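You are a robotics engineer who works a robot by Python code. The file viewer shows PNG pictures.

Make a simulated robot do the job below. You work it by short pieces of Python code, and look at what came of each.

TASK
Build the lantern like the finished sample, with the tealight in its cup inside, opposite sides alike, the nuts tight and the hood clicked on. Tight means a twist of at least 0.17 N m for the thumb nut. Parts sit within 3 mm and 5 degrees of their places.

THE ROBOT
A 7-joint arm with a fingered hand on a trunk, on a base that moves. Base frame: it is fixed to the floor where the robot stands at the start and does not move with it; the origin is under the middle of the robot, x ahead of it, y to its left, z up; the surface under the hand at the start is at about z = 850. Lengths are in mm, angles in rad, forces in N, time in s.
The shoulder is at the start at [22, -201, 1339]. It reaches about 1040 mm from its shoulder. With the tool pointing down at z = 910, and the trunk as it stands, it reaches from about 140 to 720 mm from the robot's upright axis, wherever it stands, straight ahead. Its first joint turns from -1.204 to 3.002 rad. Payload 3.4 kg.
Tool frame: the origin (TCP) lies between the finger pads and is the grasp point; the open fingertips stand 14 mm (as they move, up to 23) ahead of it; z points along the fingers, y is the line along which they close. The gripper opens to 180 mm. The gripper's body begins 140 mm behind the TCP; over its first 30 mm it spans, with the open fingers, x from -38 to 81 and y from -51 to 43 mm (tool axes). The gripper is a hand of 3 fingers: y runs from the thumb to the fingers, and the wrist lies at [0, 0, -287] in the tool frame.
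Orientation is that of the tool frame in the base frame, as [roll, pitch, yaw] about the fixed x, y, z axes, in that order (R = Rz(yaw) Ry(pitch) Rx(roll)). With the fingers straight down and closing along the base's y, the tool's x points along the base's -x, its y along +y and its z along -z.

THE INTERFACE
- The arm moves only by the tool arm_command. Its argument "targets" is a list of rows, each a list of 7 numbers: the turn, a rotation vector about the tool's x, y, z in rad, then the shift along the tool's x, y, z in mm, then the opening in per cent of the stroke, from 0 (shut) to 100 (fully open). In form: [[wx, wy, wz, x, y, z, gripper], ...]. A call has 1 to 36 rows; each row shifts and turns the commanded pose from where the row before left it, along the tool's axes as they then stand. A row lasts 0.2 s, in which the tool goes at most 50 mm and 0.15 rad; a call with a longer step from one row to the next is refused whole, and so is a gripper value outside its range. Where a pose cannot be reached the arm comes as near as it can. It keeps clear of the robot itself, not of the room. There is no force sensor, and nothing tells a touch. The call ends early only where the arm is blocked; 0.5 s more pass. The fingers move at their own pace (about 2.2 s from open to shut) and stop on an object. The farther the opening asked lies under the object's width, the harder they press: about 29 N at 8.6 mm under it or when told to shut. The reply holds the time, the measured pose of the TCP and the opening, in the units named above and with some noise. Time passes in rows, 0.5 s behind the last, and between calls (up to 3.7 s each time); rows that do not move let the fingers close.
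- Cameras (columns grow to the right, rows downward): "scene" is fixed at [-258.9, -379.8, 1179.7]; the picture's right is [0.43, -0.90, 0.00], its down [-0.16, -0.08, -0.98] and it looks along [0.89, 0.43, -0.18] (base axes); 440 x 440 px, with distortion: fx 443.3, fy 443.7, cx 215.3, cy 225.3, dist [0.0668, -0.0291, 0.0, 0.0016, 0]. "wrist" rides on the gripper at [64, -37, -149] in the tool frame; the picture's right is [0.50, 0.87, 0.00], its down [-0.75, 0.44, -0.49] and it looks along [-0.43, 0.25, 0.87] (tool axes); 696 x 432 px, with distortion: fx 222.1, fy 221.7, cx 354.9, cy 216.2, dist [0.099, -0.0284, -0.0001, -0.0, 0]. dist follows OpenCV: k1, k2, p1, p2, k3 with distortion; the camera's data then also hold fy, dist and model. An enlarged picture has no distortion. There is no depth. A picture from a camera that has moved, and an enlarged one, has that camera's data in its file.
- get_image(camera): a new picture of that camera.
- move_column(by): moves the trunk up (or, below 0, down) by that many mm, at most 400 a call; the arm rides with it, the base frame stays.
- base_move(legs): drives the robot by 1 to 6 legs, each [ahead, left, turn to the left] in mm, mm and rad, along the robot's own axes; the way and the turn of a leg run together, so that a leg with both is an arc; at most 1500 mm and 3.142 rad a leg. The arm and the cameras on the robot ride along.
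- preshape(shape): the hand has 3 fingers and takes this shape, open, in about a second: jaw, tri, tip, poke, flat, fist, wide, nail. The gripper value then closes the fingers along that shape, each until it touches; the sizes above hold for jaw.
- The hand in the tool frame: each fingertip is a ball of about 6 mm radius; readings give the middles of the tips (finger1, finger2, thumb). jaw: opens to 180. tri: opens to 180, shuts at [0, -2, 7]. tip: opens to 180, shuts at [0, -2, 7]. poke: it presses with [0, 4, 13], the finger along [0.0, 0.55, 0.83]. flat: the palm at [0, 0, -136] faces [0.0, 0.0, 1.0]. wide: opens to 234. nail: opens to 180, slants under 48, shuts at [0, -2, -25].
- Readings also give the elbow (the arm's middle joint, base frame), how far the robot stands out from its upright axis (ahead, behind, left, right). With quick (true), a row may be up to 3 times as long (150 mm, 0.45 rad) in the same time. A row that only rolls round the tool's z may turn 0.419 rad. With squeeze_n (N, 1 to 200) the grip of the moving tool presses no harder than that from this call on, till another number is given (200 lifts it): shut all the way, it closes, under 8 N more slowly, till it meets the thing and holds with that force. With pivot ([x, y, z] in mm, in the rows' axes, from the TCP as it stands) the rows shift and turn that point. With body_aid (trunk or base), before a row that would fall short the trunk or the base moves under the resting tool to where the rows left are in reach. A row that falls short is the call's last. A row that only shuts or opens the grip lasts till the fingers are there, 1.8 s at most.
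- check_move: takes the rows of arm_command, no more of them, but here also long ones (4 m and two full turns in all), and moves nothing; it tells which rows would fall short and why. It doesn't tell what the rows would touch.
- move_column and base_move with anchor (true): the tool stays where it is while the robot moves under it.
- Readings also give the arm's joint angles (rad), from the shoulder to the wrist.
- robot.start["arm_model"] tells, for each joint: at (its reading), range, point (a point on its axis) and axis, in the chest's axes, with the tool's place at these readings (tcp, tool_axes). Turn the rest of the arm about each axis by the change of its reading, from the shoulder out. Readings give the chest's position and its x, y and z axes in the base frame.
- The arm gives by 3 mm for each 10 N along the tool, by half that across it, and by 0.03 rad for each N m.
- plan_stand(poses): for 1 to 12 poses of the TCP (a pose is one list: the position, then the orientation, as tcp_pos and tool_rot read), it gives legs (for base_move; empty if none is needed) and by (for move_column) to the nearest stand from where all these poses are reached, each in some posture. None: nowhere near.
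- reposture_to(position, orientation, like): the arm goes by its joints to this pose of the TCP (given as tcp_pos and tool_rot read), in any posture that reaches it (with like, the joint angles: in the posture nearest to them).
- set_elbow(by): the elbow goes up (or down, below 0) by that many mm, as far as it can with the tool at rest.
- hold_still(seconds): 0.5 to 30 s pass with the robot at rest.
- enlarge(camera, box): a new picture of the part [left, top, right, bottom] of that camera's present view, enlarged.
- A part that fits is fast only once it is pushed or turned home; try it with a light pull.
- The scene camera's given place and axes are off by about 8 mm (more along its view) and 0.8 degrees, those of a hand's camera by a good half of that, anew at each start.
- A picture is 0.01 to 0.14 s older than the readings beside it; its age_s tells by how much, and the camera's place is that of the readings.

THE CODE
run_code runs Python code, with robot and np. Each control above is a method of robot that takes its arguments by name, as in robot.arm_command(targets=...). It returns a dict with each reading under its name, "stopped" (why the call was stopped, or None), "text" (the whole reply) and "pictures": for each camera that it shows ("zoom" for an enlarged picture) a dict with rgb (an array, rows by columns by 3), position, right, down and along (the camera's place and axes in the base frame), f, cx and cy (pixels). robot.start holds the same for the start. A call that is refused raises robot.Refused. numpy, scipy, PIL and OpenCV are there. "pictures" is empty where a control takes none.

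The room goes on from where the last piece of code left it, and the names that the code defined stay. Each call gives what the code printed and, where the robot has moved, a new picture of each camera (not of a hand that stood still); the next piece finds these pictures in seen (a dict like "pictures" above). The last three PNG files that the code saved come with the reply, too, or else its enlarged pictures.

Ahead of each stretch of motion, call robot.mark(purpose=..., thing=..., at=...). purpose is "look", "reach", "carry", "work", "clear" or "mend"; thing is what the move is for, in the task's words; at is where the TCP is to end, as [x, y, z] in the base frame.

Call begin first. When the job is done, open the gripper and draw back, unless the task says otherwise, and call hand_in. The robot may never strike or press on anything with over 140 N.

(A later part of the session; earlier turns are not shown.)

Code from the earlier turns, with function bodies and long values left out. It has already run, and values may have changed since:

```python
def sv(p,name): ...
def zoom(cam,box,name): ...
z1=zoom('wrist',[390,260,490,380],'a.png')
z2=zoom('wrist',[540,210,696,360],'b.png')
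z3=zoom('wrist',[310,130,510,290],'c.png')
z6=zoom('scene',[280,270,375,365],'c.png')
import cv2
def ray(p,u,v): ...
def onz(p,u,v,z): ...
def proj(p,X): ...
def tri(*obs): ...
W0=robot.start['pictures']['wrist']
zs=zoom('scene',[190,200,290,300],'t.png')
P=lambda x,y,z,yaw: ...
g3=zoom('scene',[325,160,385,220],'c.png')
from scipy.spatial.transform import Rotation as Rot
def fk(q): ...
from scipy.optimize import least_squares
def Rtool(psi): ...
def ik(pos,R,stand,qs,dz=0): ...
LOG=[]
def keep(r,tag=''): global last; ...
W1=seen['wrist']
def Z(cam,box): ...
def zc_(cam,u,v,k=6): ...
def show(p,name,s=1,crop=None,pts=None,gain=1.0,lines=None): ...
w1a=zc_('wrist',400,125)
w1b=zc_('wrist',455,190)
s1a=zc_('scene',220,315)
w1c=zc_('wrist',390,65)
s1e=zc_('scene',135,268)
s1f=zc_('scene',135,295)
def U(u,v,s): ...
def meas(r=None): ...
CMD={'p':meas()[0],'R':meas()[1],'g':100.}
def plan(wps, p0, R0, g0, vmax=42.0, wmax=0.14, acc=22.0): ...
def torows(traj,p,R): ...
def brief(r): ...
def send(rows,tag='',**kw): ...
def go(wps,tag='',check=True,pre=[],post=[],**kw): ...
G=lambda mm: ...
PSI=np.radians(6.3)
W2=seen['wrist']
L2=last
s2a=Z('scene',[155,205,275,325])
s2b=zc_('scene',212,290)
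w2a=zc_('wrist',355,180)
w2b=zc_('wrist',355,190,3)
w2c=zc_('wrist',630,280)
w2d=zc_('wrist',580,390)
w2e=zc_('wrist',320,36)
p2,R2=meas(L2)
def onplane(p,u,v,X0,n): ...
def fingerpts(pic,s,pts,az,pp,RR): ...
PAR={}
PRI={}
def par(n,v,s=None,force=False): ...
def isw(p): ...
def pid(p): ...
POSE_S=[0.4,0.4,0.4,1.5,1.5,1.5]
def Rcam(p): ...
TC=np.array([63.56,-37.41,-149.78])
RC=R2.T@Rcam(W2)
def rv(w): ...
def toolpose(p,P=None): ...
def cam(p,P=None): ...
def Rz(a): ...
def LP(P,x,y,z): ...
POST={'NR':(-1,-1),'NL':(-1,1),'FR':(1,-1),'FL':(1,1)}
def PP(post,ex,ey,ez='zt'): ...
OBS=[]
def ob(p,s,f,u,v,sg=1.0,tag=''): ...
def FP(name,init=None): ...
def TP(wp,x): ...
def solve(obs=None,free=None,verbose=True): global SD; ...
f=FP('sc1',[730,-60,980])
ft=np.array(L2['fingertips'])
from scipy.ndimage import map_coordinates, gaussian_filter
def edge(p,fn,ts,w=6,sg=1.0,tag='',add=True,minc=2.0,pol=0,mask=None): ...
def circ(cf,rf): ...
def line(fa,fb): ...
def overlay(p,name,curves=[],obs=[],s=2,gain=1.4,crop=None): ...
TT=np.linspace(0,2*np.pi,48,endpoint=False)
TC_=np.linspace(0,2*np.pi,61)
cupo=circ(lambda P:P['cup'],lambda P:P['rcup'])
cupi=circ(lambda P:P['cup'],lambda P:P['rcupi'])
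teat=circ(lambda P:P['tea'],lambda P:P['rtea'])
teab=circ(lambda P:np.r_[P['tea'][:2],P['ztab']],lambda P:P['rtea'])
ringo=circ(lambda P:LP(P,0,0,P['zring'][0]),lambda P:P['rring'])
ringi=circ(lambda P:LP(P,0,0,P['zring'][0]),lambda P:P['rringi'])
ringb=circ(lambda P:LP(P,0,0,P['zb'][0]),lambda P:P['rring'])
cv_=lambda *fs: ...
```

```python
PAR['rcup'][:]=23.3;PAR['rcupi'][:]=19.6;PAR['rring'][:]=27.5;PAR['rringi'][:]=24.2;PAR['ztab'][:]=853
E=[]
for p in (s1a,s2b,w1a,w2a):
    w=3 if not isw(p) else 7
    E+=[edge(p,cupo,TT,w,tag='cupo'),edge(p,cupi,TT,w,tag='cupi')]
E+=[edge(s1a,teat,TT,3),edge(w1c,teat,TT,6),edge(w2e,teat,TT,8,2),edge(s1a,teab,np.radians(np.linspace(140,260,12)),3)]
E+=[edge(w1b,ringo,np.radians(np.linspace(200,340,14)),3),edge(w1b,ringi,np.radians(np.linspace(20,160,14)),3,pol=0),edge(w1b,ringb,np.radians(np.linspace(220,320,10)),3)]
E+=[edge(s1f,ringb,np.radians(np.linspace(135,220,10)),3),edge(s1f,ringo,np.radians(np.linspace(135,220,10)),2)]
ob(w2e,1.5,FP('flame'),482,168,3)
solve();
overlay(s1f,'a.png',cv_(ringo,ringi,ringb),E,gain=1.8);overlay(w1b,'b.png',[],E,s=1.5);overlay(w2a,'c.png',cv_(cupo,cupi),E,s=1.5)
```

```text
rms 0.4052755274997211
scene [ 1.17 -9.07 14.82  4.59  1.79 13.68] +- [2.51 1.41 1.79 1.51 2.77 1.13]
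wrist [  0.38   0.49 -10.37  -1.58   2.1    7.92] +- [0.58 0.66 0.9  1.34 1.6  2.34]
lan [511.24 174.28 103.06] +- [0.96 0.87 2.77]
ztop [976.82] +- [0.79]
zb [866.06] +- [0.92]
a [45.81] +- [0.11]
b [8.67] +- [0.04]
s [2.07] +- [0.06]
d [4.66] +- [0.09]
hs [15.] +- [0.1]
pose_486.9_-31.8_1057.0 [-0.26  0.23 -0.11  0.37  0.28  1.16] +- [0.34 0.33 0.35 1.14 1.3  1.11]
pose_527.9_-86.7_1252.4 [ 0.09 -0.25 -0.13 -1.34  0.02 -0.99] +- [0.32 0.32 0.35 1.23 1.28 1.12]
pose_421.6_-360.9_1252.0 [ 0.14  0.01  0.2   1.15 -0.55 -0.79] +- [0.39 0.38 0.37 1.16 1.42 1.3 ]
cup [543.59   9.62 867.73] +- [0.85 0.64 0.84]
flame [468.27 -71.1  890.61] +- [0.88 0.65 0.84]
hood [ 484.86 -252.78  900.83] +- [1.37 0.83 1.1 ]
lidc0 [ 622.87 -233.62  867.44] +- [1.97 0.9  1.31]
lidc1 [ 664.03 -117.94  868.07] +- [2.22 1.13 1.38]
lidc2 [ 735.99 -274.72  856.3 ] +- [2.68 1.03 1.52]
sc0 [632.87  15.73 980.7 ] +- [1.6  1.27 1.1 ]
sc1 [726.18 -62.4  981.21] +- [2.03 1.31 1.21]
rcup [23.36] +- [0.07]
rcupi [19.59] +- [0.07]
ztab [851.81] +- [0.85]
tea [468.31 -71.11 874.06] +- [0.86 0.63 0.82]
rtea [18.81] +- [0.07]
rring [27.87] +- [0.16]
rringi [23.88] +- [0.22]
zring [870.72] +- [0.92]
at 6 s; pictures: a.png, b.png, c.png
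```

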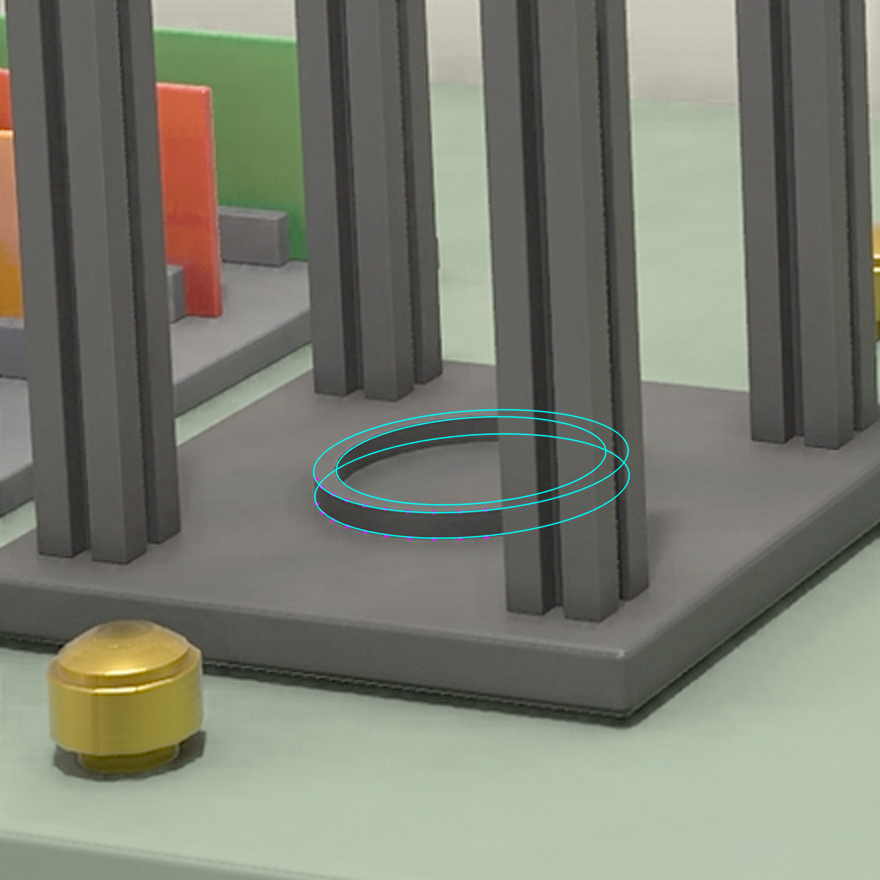

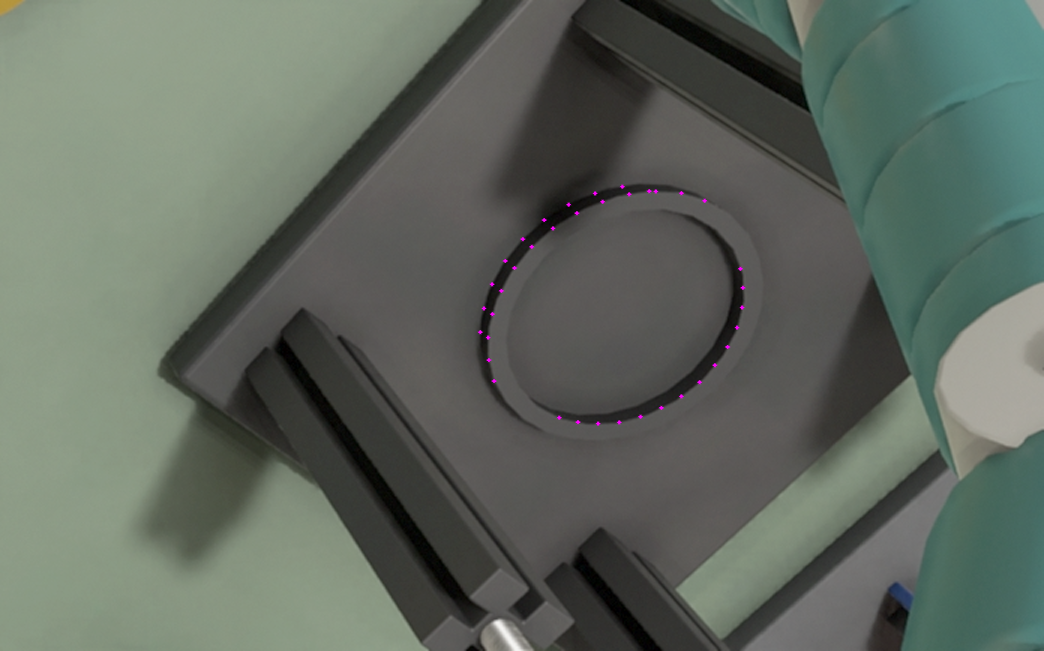

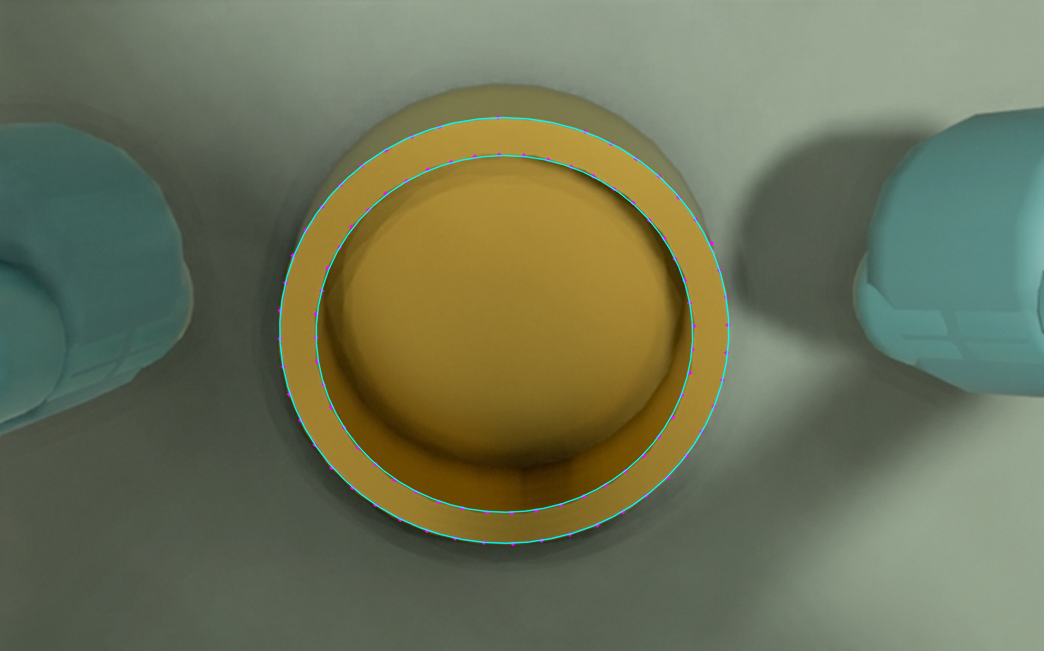

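```python
par('zcf',856);cupf=circ(lambda P:np.r_[P['cup'][:2],P['zcf']],lambda P:P['rcupi'])
o=edge(w2a,cupf,np.radians(np.linspace(0,80,12)),8,add=False);solve([o],['zcf'])
print(toolpose(W2)[0],Rot.from_matrix(toolpose(W2)[1]@CMD['R'].T).as_rotvec()*1000)
tea=PAR['tea'].copy()
robot.mark(purpose='reach',thing='tealight',at=[tea[0],tea[1],877])
r=go([dict(p=(tea[0]+1,tea[1],904),g=G(60),r=18,v=35),dict(p=(tea[0]+1,tea[1],876),v=15)],'tea')
print(r['fingertips'])
```

```text
rms 1.158454509480274
zcf [855.98] +- [0.19]
[544.94  12.53 906.79] [ 1.3   6.42 -2.21]
t 7.6 tcp [468.8 -72.2 877.8] err [-0.51 -1.09  1.8 ] rot err mrad [ 0.93  6.14 -3.37] open 59.3 stopped None q [0.82, 1.354, -1.333, 2.339, 1.101, -1.332, -0.456]
[[30.8, 18.7, 7.9], [-31.2, 17.9, 7.8], [0.3, -37.2, 7.6]]
at 8 s; pictures: scene, wrist
```

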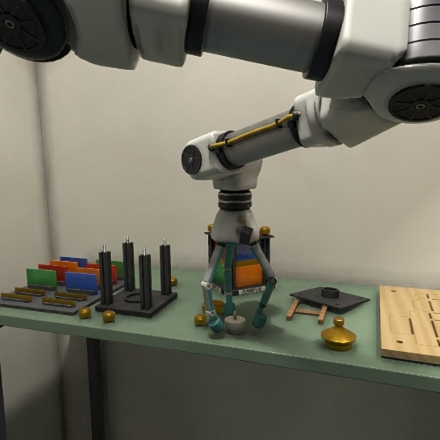

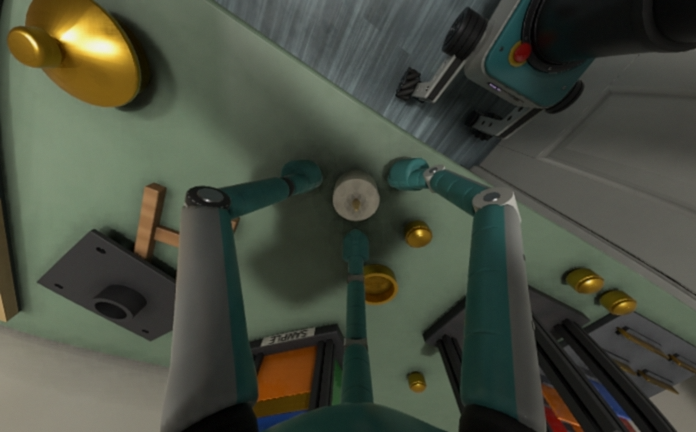

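```python
def at(camn,X,k=6,base=None):
    base=base or CUR[camn]
    u,v=proj(cam(base),X)[0];return zc_(camn,u,v,k)
def snap():
    global CUR
    CUR={c:robot.get_image(camera=c)['pictures'][c] for c in ('scene','wrist')}
    par(pid(CUR['wrist']),np.zeros(6),POSE_S);return CUR['wrist']
W3=snap();L3=last
w3a=at('wrist',tea,4);s3a=at('scene',tea+[0,0,10]);w3b=at('wrist',PAR['cup']);w3c=at('wrist',[485,-253,880],3.5);w3d=at('wrist',[690,-200,865],4);s3b=Z('scene',[180,230,290,340])
w3e=at('wrist',[410,200,865]);w3f=at('wrist',[467,0,865]);w3g=at('wrist',[660,175,865])
E=[edge(w3a,teat,TT,8),edge(w3b,cupo,np.radians(np.linspace(60,220,20)),8),edge(w3b,cupi,np.radians(np.linspace(60,220,20)),8)]
solve(E,[pid(W3)]);print(toolpose(W3)[0])
pt,Rt=toolpose(W3);print('tea in tool',Rt.T@(PAR['tea']-pt))
ft=np.array(L3['fingertips'])@Rt.T+pt
def ball(X,p,r=6):
    c=cam(p);d=X-c['position'];d/=np.linalg.norm(d);a=np.cross(d,[0,0,1]);a/=np.linalg.norm(a);b=np.cross(d,a)
    return X+r*(np.cos(TC_)[:,None]*a+np.sin(TC_)[:,None]*b)
overlay(w3a,'a.png',cv_(teat)+[ball(x,w3a) for x in ft],E,s=1.5);overlay(s3a,'b.png',cv_(teat,teab)+[ball(x,s3a) for x in ft]);show(w3c,'c.png',1.5)
```

```text
rms 0.45668595815092816
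pose_411.0_-115.5_1027.9 [-0.1  -0.35  0.12  0.85 -0.78 -0.37] +- [0.14 0.14 0.24 1.33 1.4  0.97]
[468.88 -71.54 877.86]
tea in tool [0.49 0.47 3.81]
at 8 s; pictures: a.png, b.png, c.png
```

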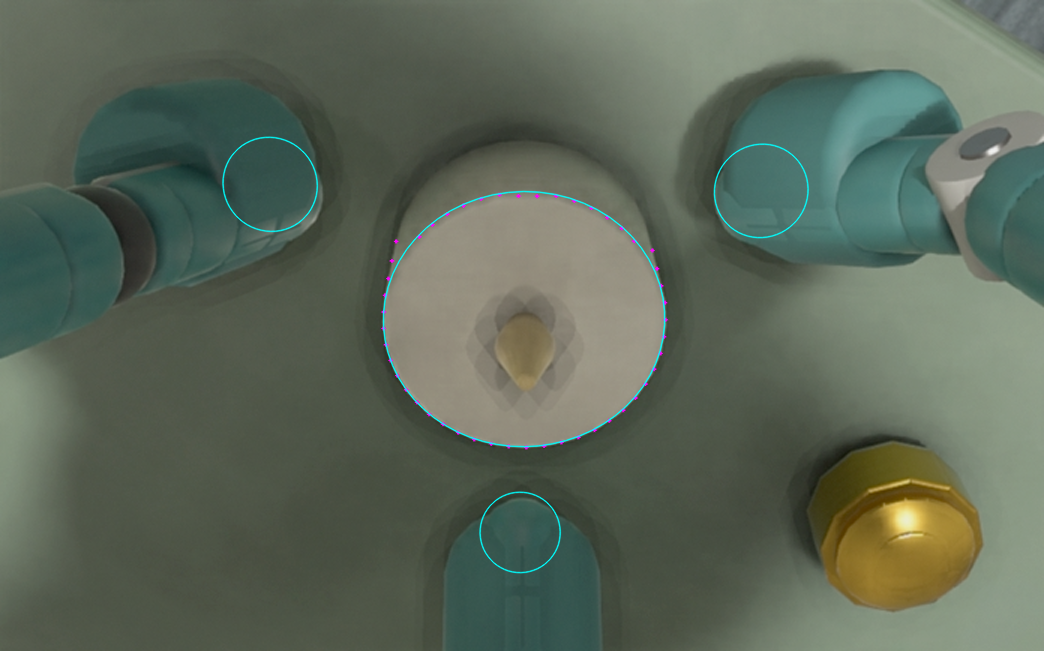

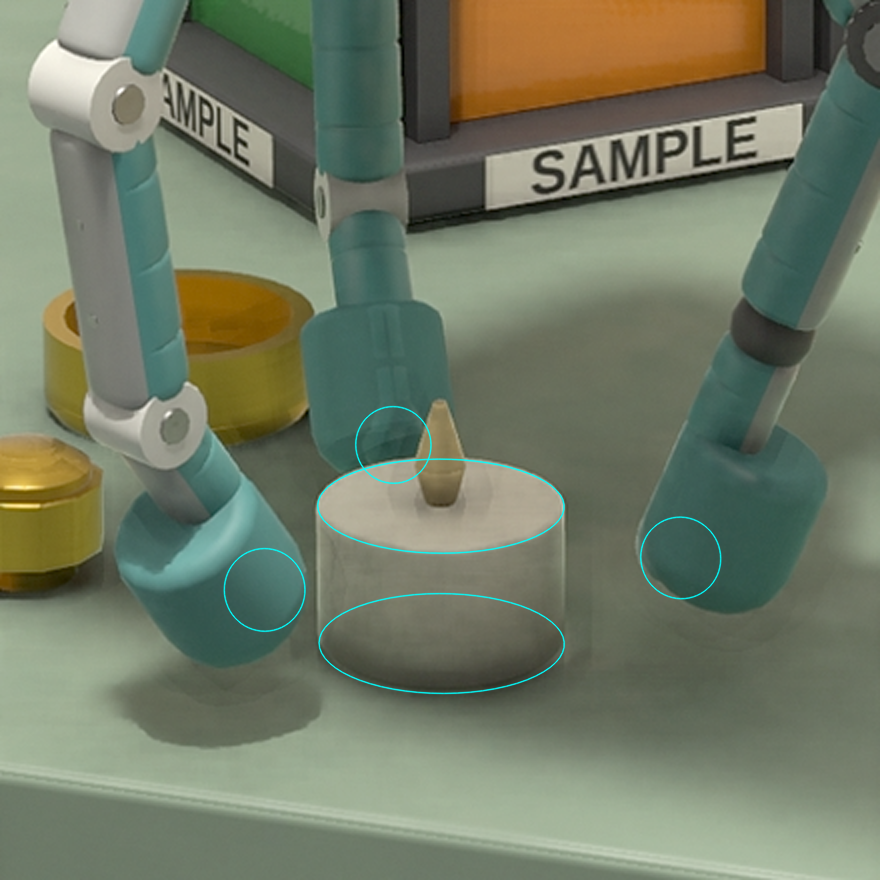

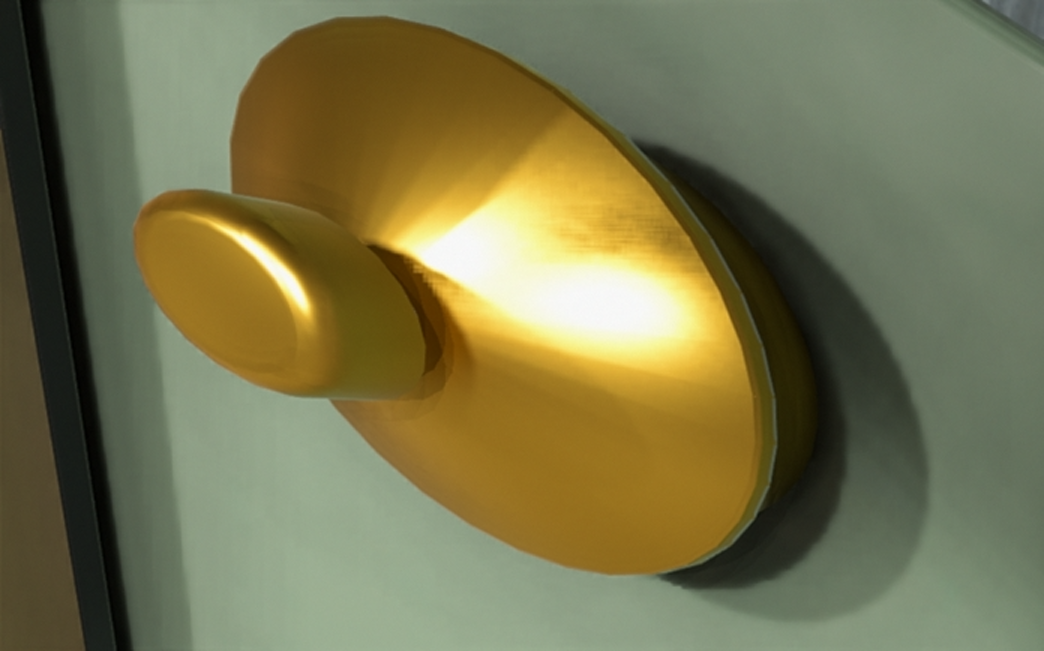

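```python
OBS+= [e for e in E if e]
cup=PAR['cup'].copy()
Z0=lambda g:[0,0,0,0,0,0,g]
robot.mark(purpose='carry',thing='tealight',at=[cup[0],cup[1],884])
r=send([Z0(0)],'close',squeeze_n=10);print(r['fingertips'])
p=CMD['p'].copy()
r=go([dict(p=p+[0,0,27],r=14,v=20),dict(p=(cup[0]+1.8,cup[1]+0.6,903),r=8,v=35),dict(p=(cup[0]+1.8,cup[1]+0.6,896),v=10)],'over cup');print(r['fingertips'])
W4=snap();L4=last
pt,Rt=toolpose(W4)
w4a=at('wrist',cup+[0,0,15],4);s4a=at('scene',cup+[0,0,15]);s4b=Z('scene',[155,215,275,335])
par('teah',[0,0,3.8]);par('teahr',[0,0],30)
def held_circ(wp,cn,rf,dz=0,rn=None):
    def f(P,t):
        pt,Rt=toolpose(wp,P);r=float(np.ravel(rf(P))[0]);Q=np.c_[r*np.cos(t),r*np.sin(t),dz+0*t]
        if rn: Q=Q@rv(np.r_[P[rn][:2],0]/1000).T
        return pt+(P[cn]+Q)@Rt.T
    return f
ht=held_circ(W4,'teah',lambda P:P['rtea'],0,'teahr');hb=held_circ(W4,'teah',lambda P:P['rtea'],22,'teahr')
overlay(w4a,'a.png',cv_(ht,hb,cupo,cupi),s=1.5);overlay(s4a,'b.png',cv_(ht,hb,cupo,cupi))
```

```text
t 9.2 tcp [468.8 -72.1 877.6] err [-0.51 -0.99  1.6 ] rot err mrad [ 0.93  6.14 -3.37] open 33.6 stopped None q [0.82, 1.354, -1.333, 2.339, 1.101, -1.33, -0.456]
[[20.1, 11.6, 6.4], [-19.4, 10.4, 6.8], [0.0, -23.1, 7.7]]
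t 11.1 tcp [544.9   8.6 895.3] err [-0.49 -1.62 -0.7 ] rot err mrad [-1.15 -4.15 -3.37] open 33.4 stopped None q [0.963, 1.073, -1.306, 2.159, 1.173, -1.499, -0.419]
[[20.1, 11.6, 6.4], [-19.4, 10.4, 6.8], [0.0, -23.1, 7.7]]
at 11 s; pictures: scene, wrist, a.png, b.png
```

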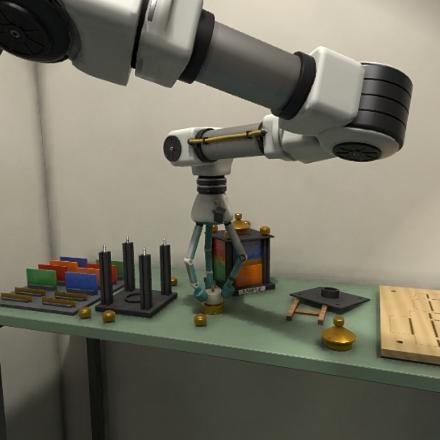

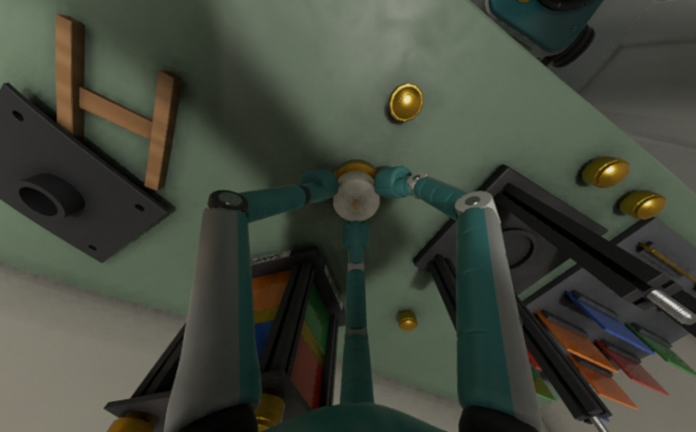

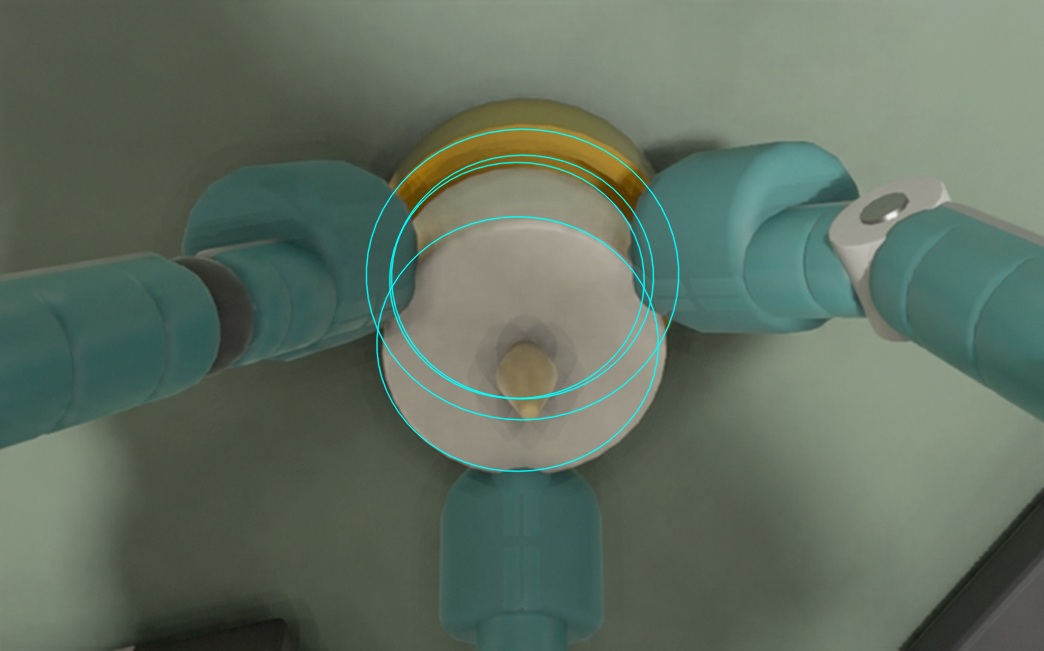

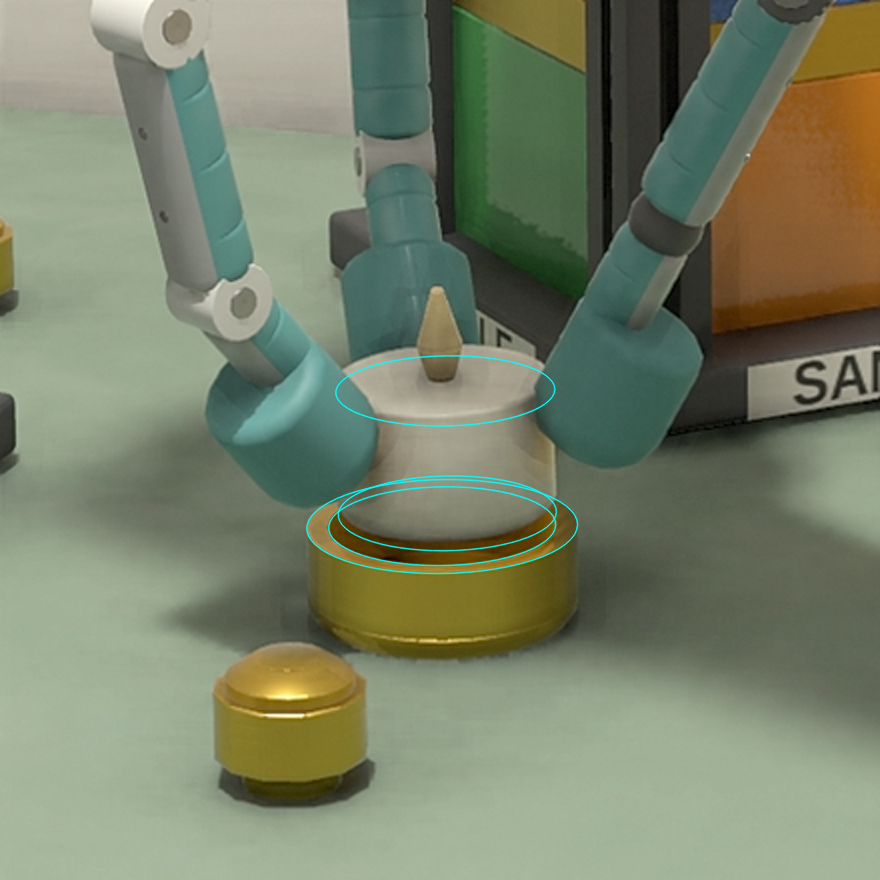

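```python
def arc(*r,n=8): return np.radians(np.concatenate([np.linspace(a,b,n) for a,b in r]))
w4c=at('wrist',PP('NR','0','0')(PAR));w4d=at('wrist',LP(PAR,0,0,866))
PAR['teah'][:]=[0,0.4,2.4]
E=[edge(w4a,ht,arc((-55,-5),(70,125),(175,235)),6),edge(w4a,hb,arc((-65,5)),6),edge(w4a,cupo,arc((175,255)),7),edge(w4a,cupi,arc((180,250)),7),
   edge(s4a,ht,arc((-70,10),(100,150),n=6),4),edge(s4a,hb,arc((-70,20)),4),edge(s4a,cupo,arc((150,280)),3)]
solve([e for e in E if e],[pid(W4),'teah','teahr'])
pt,Rt=toolpose(W4);print(pt,'bottom',pt+Rt@(PAR['teah']+rv(np.r_[PAR['teahr'],0]/1000)@[0,0,22]),'cup',PAR['cup'])
overlay(w4a,'a.png',cv_(ht,hb,cupo,cupi),E,s=1.5);overlay(s4a,'b.png',cv_(ht,hb,cupo,cupi),E);show(s4b,'c.png',2,gain=1.3)
```

```text
rms 0.9118512169567908
pose_484.6_-34.9_1045.9 [ 0.75 -0.32  0.43 -0.28 -0.17 -0.02] +- [0.13 0.15 0.32 1.49 1.49 1.5 ]
teah [0.31 0.95 2.65] +- [0.17 0.14 0.35]
teahr [ 18.55 -16.88] +- [9.96 8.32]
  bad   [-0.13 -0.63 -0.51 -0.9  -1.5   4.73]
[544.43   8.38 896.39] bottom [544.41   8.86 871.74] cup [543.59   9.62 867.73]
at 11 s; pictures: a.png, b.png, c.png
```

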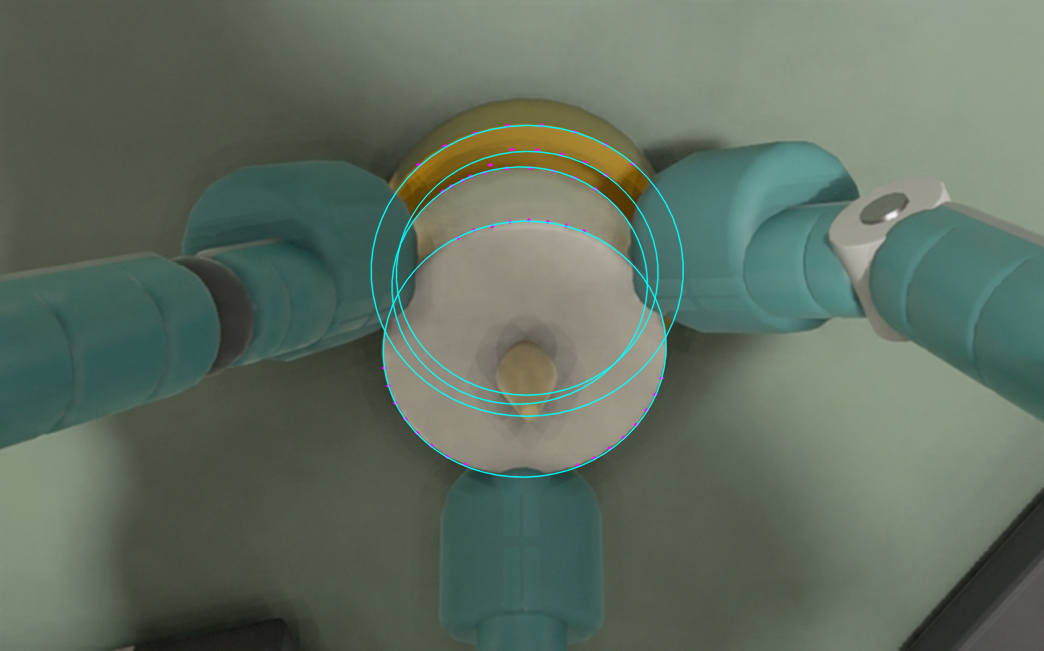

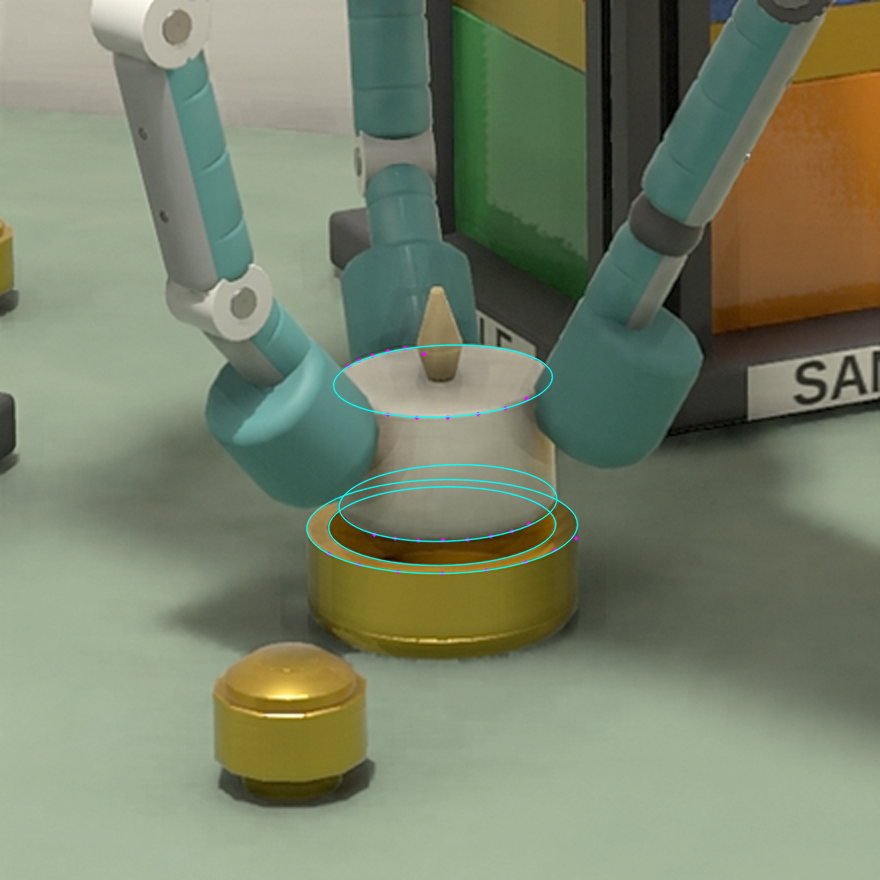

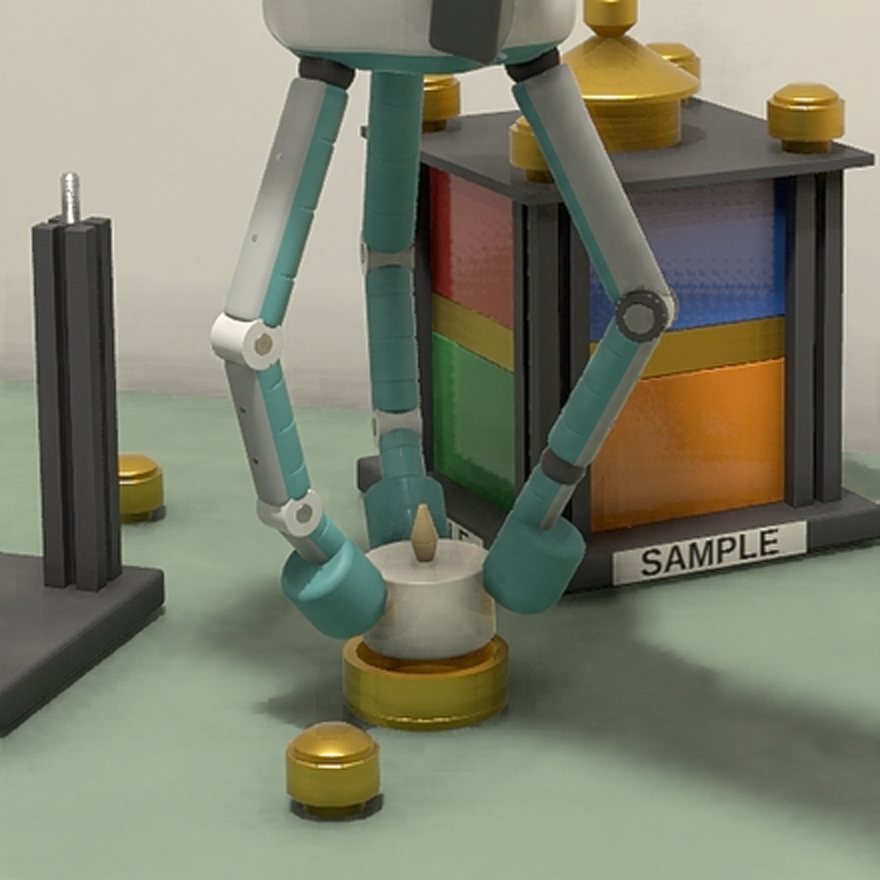

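```python
OBS+=[e for e in E[:4] if e]
print('f1 33',fingerpts(cam(s4b),2,[(325,70),(246,341),(289,510)],np.radians(30),*toolpose(W4)))
print('th 33',fingerpts(cam(s4b),2,[(532,65),(649,313),(563,465)],np.radians(-90),*toolpose(W4)))
print('f1 68',fingerpts(cam(s2a),2,[(318,103),(212,362),(238,543)],np.radians(30),*toolpose(W2)))
print('th 68',fingerpts(cam(s2a),2,[(522,100),(663,335),(598,502)],np.radians(-90),*toolpose(W2)))
p=CMD['p'].copy()
r=go([dict(p=p+[-0.8,0.75,-2],r=1,v=4),dict(p=p+[-0.8,0.75,-13],v=6)],'tea in')
W5=snap();s5a=at('scene',cup+[0,0,10]);w5a=at('wrist',cup,4)
overlay(s5a,'a.png',cv_(cupo));show(w5a,'b.png',1.5)
```

```text
f1 33 [[  33.71 -141.26]
 [  62.33  -72.11]
 [  49.37  -22.87]]
th 33 [[  31.65 -139.81]
 [  64.09  -73.22]
 [  39.38  -28.56]]
f1 68 [[  32.56 -140.96]
 [  69.5   -76.08]
 [  62.19  -25.32]]
th 68 [[  31.8  -139.59]
 [  71.36  -77.21]
 [  53.06  -29.15]]
t 12.3 tcp [543.    8.8 883.8] err [-1.59 -2.17  0.8 ] rot err mrad [-1.15 -4.15 -3.37] open 32.5 stopped None q [0.944, 1.066, -1.318, 2.149, 1.147, -1.482, -0.417]
at 12 s; pictures: scene, wrist, a.png, b.png
```

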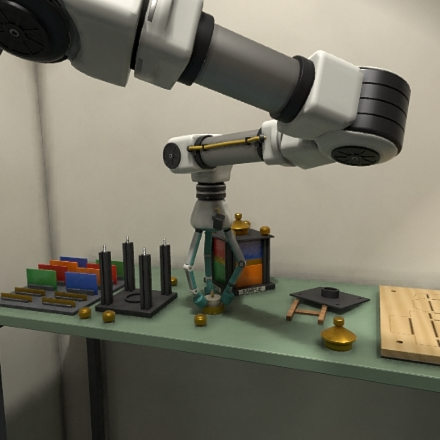

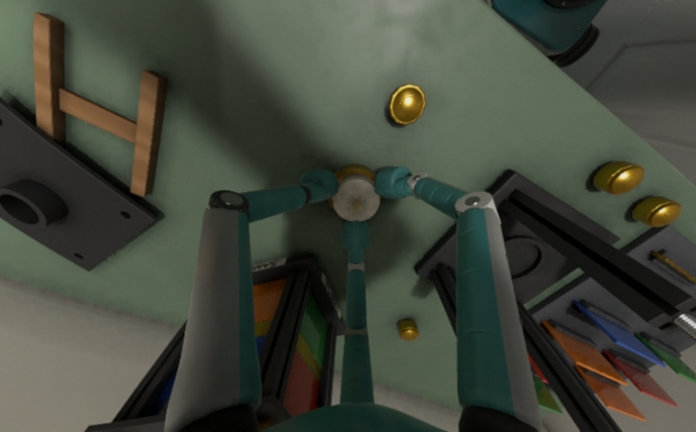

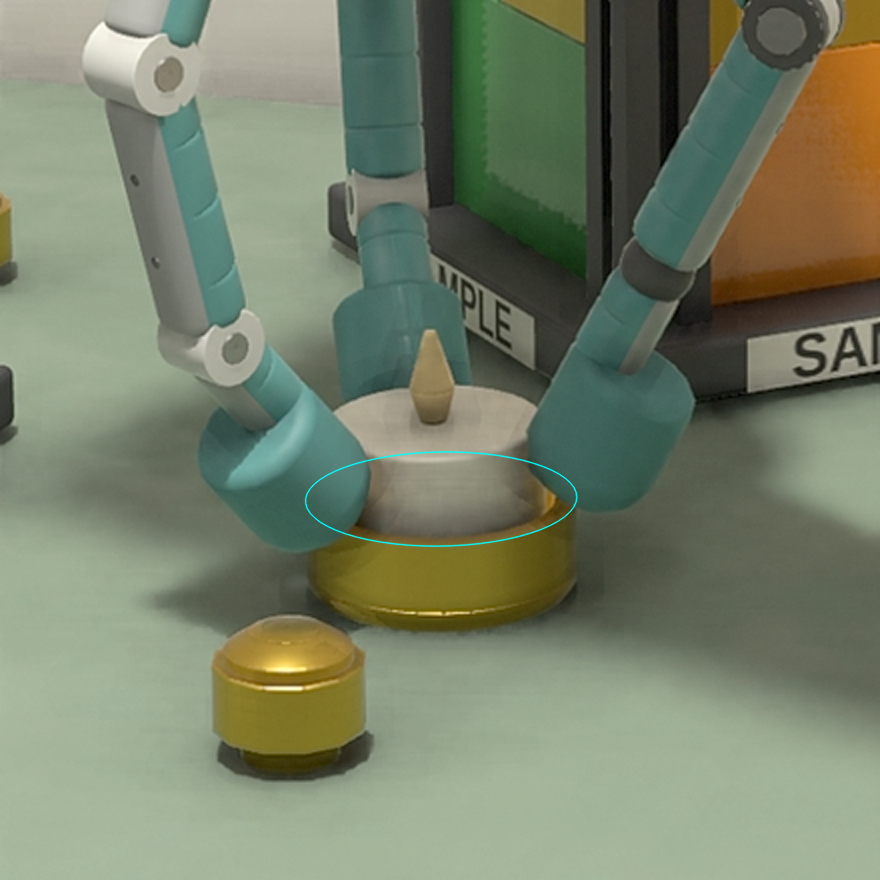

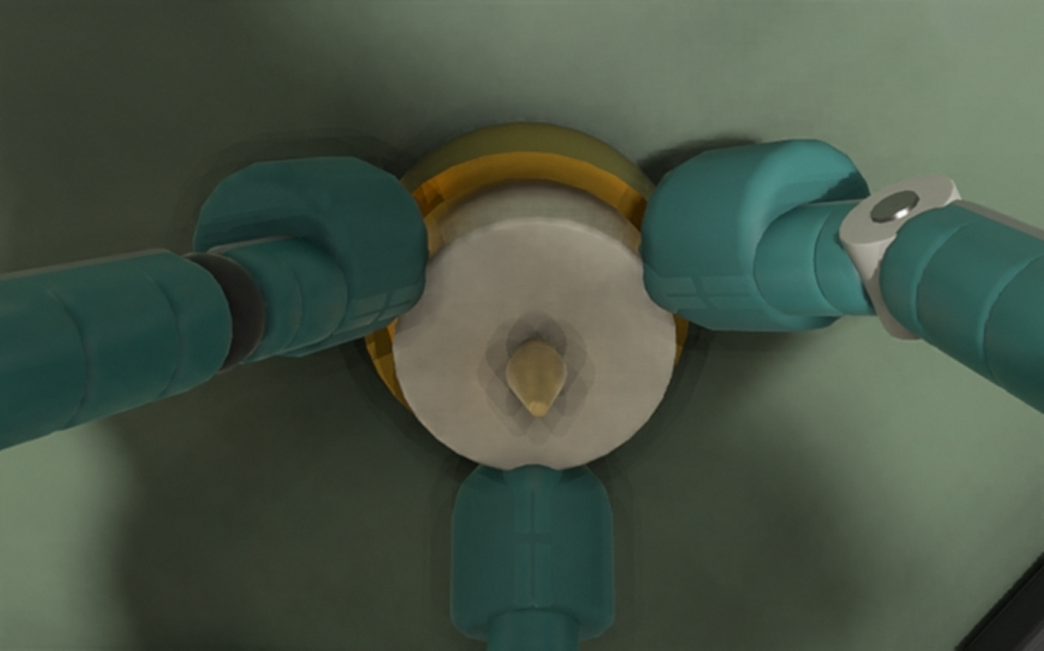

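```python
Rx=lambda a: rv([a,0,0])
Rcup=Rtool(PSI)@Rx(np.radians(-4))
pc=np.array([cup[0],cup[1],851.8+12.8])-Rcup@[0,0,7.3]
robot.mark(purpose='reach',thing='cup',at=pc.round(1).tolist())
r=go([dict(p=pc+[1,1,-0.3],R=Rcup,v=5)],'cup pre',pre=[Z0(G(60))])
print(pc,r['fingertips'])
W6=snap();L6=last;s6a=at('scene',cup+[0,0,5]);w6a=at('wrist',cup,4)
pt,Rt=toolpose(W6);ft=np.array(L6['fingertips'])@Rt.T+pt;print(pt,ft)
overlay(s6a,'a.png',cv_(cupo)+[ball(x,s6a) for x in ft]);overlay(w6a,'b.png',cv_(cupo)+[ball(x,w6a) for x in ft],s=1.5)
```

```text
t 14.8 tcp [545.3   8.6 872.2] err [ 0.65 -1.52  0.62] rot err mrad [-3.98 -2.44 -5.37] open 60.7 stopped None q [0.911, 1.1, -1.302, 2.129, 1.171, -1.389, -0.469]
[543.65   9.12 871.88] [[32.0, 19.0, 6.8], [-32.3, 17.8, 7.3], [-0.5, -35.9, 6.9]]
[542.44   8.88 872.49] [[508.56  24.81 867.01]
 [572.62  30.43 866.36]
 [546.65 -26.23 863.2 ]]
at 15 s; pictures: scene, wrist, a.png, b.png
```

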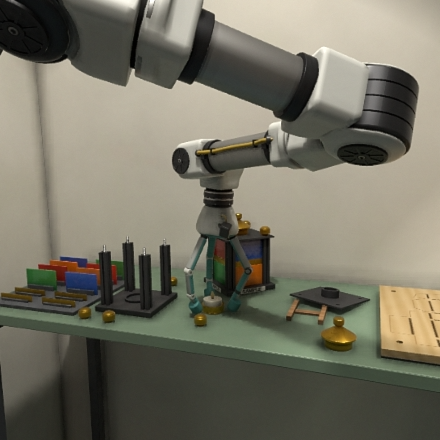

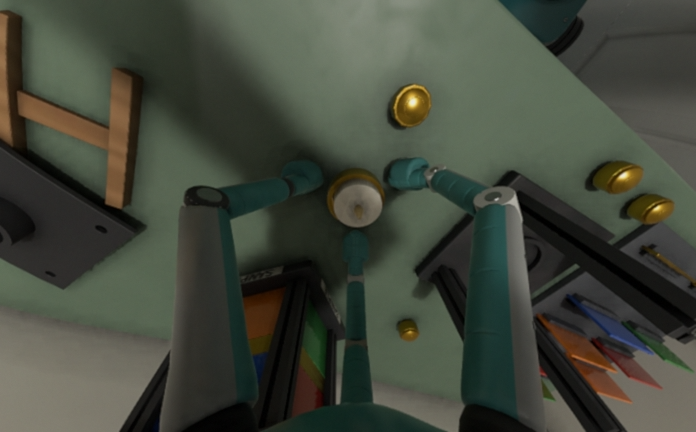

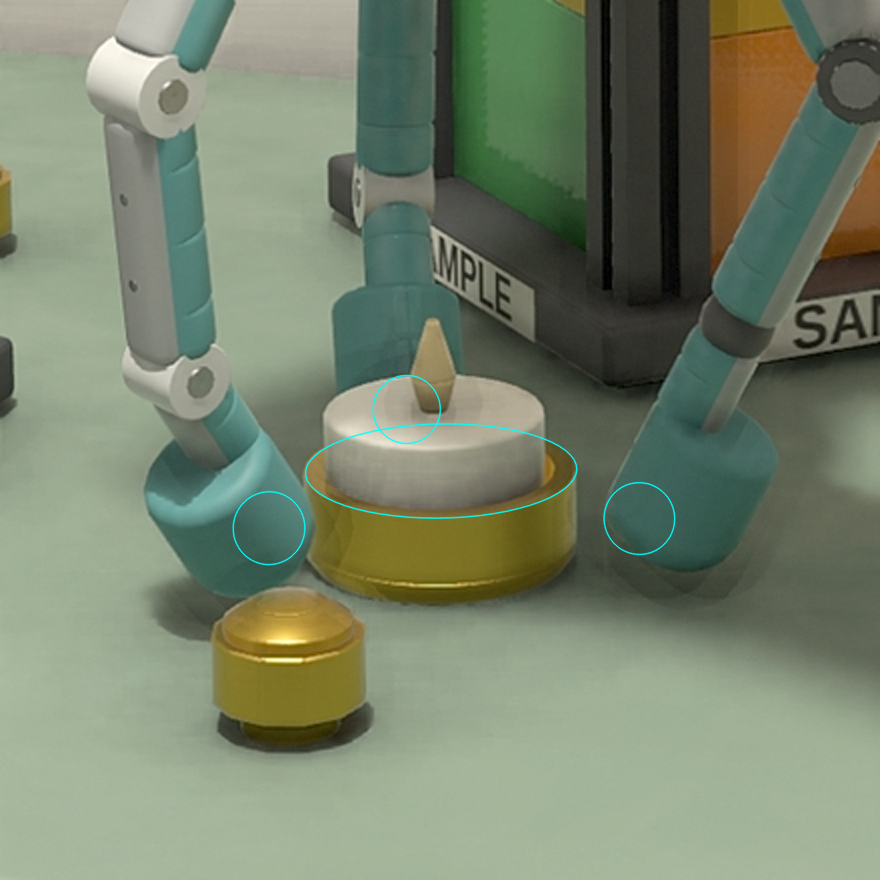

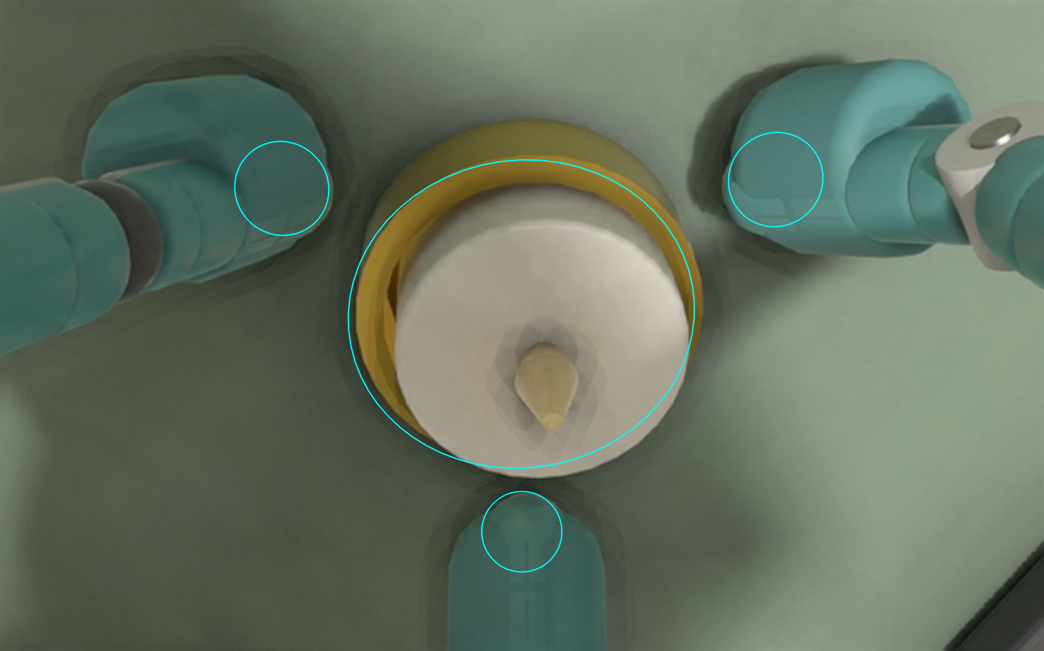

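```python
POSE_S[:]=[0.7,0.7,0.7,1.5,1.5,1.5]
for n in PRI:
    if n.startswith('pose_'): PRI[n][1][:]=POSE_S
yawL=PAR['lan'][2]/1000
robot.mark(purpose='carry',thing='cup with the tealight',at=[511,174,888])
r=go([dict(p=CMD['p']+[0,0.5,-1.2],v=3)],'cup close',post=[Z0(0)],squeeze_n=10);print(r['fingertips'])
Rpl=Rtool(yawL)@Rx(np.radians(-7.5))
p=CMD['p'].copy();c=LP(PAR,0,-3,0)
r=go([dict(p=(p[0],p[1],1032),R=Rcup,r=50,v=38),dict(p=(c[0]+0.5,c[1]+0.5,1032),R=Rpl,r=22,v=38),dict(p=(c[0]+0.5,c[1]+0.5,899),v=22)],'over ring');print(r['fingertips'])
W7=snap();L7=last;s7a=at('scene',LP(PAR,0,0,880));w7a=at('wrist',LP(PAR,0,0,875),4);s7b=Z('scene',[80,215,190,325])
show(s7b,'a.png',2,gain=1.4);overlay(s7a,'b.png',cv_(ringo));overlay(w7a,'c.png',cv_(ringo,ringi),s=1.5,gain=1.8)
```

```text
t 16.3 tcp [544.1   9.  869.8] err [-0.55 -1.62 -0.58] rot err mrad [-3.98 -2.44 -5.37] open 42.1 stopped None q [0.909, 1.096, -1.304, 2.126, 1.168, -1.388, -0.468]
[[23.2, 13.9, 6.2], [-23.7, 14.4, 6.6], [-0.2, -27.2, 7.2]]
t 20.1 tcp [510.5 170.  899.4] err [-1.55 -1.79  0.4 ] rot err mrad [ 3.37  3.36 -0.47] open 42.2 stopped None q [0.986, 0.803, -1.342, 2.171, 1.147, -1.494, -0.169]
[[23.2, 13.9, 6.2], [-23.7, 14.4, 6.6], [-0.1, -26.5, 6.6]]
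at 20 s; pictures: scene, wrist, a.png, b.png, c.png
```

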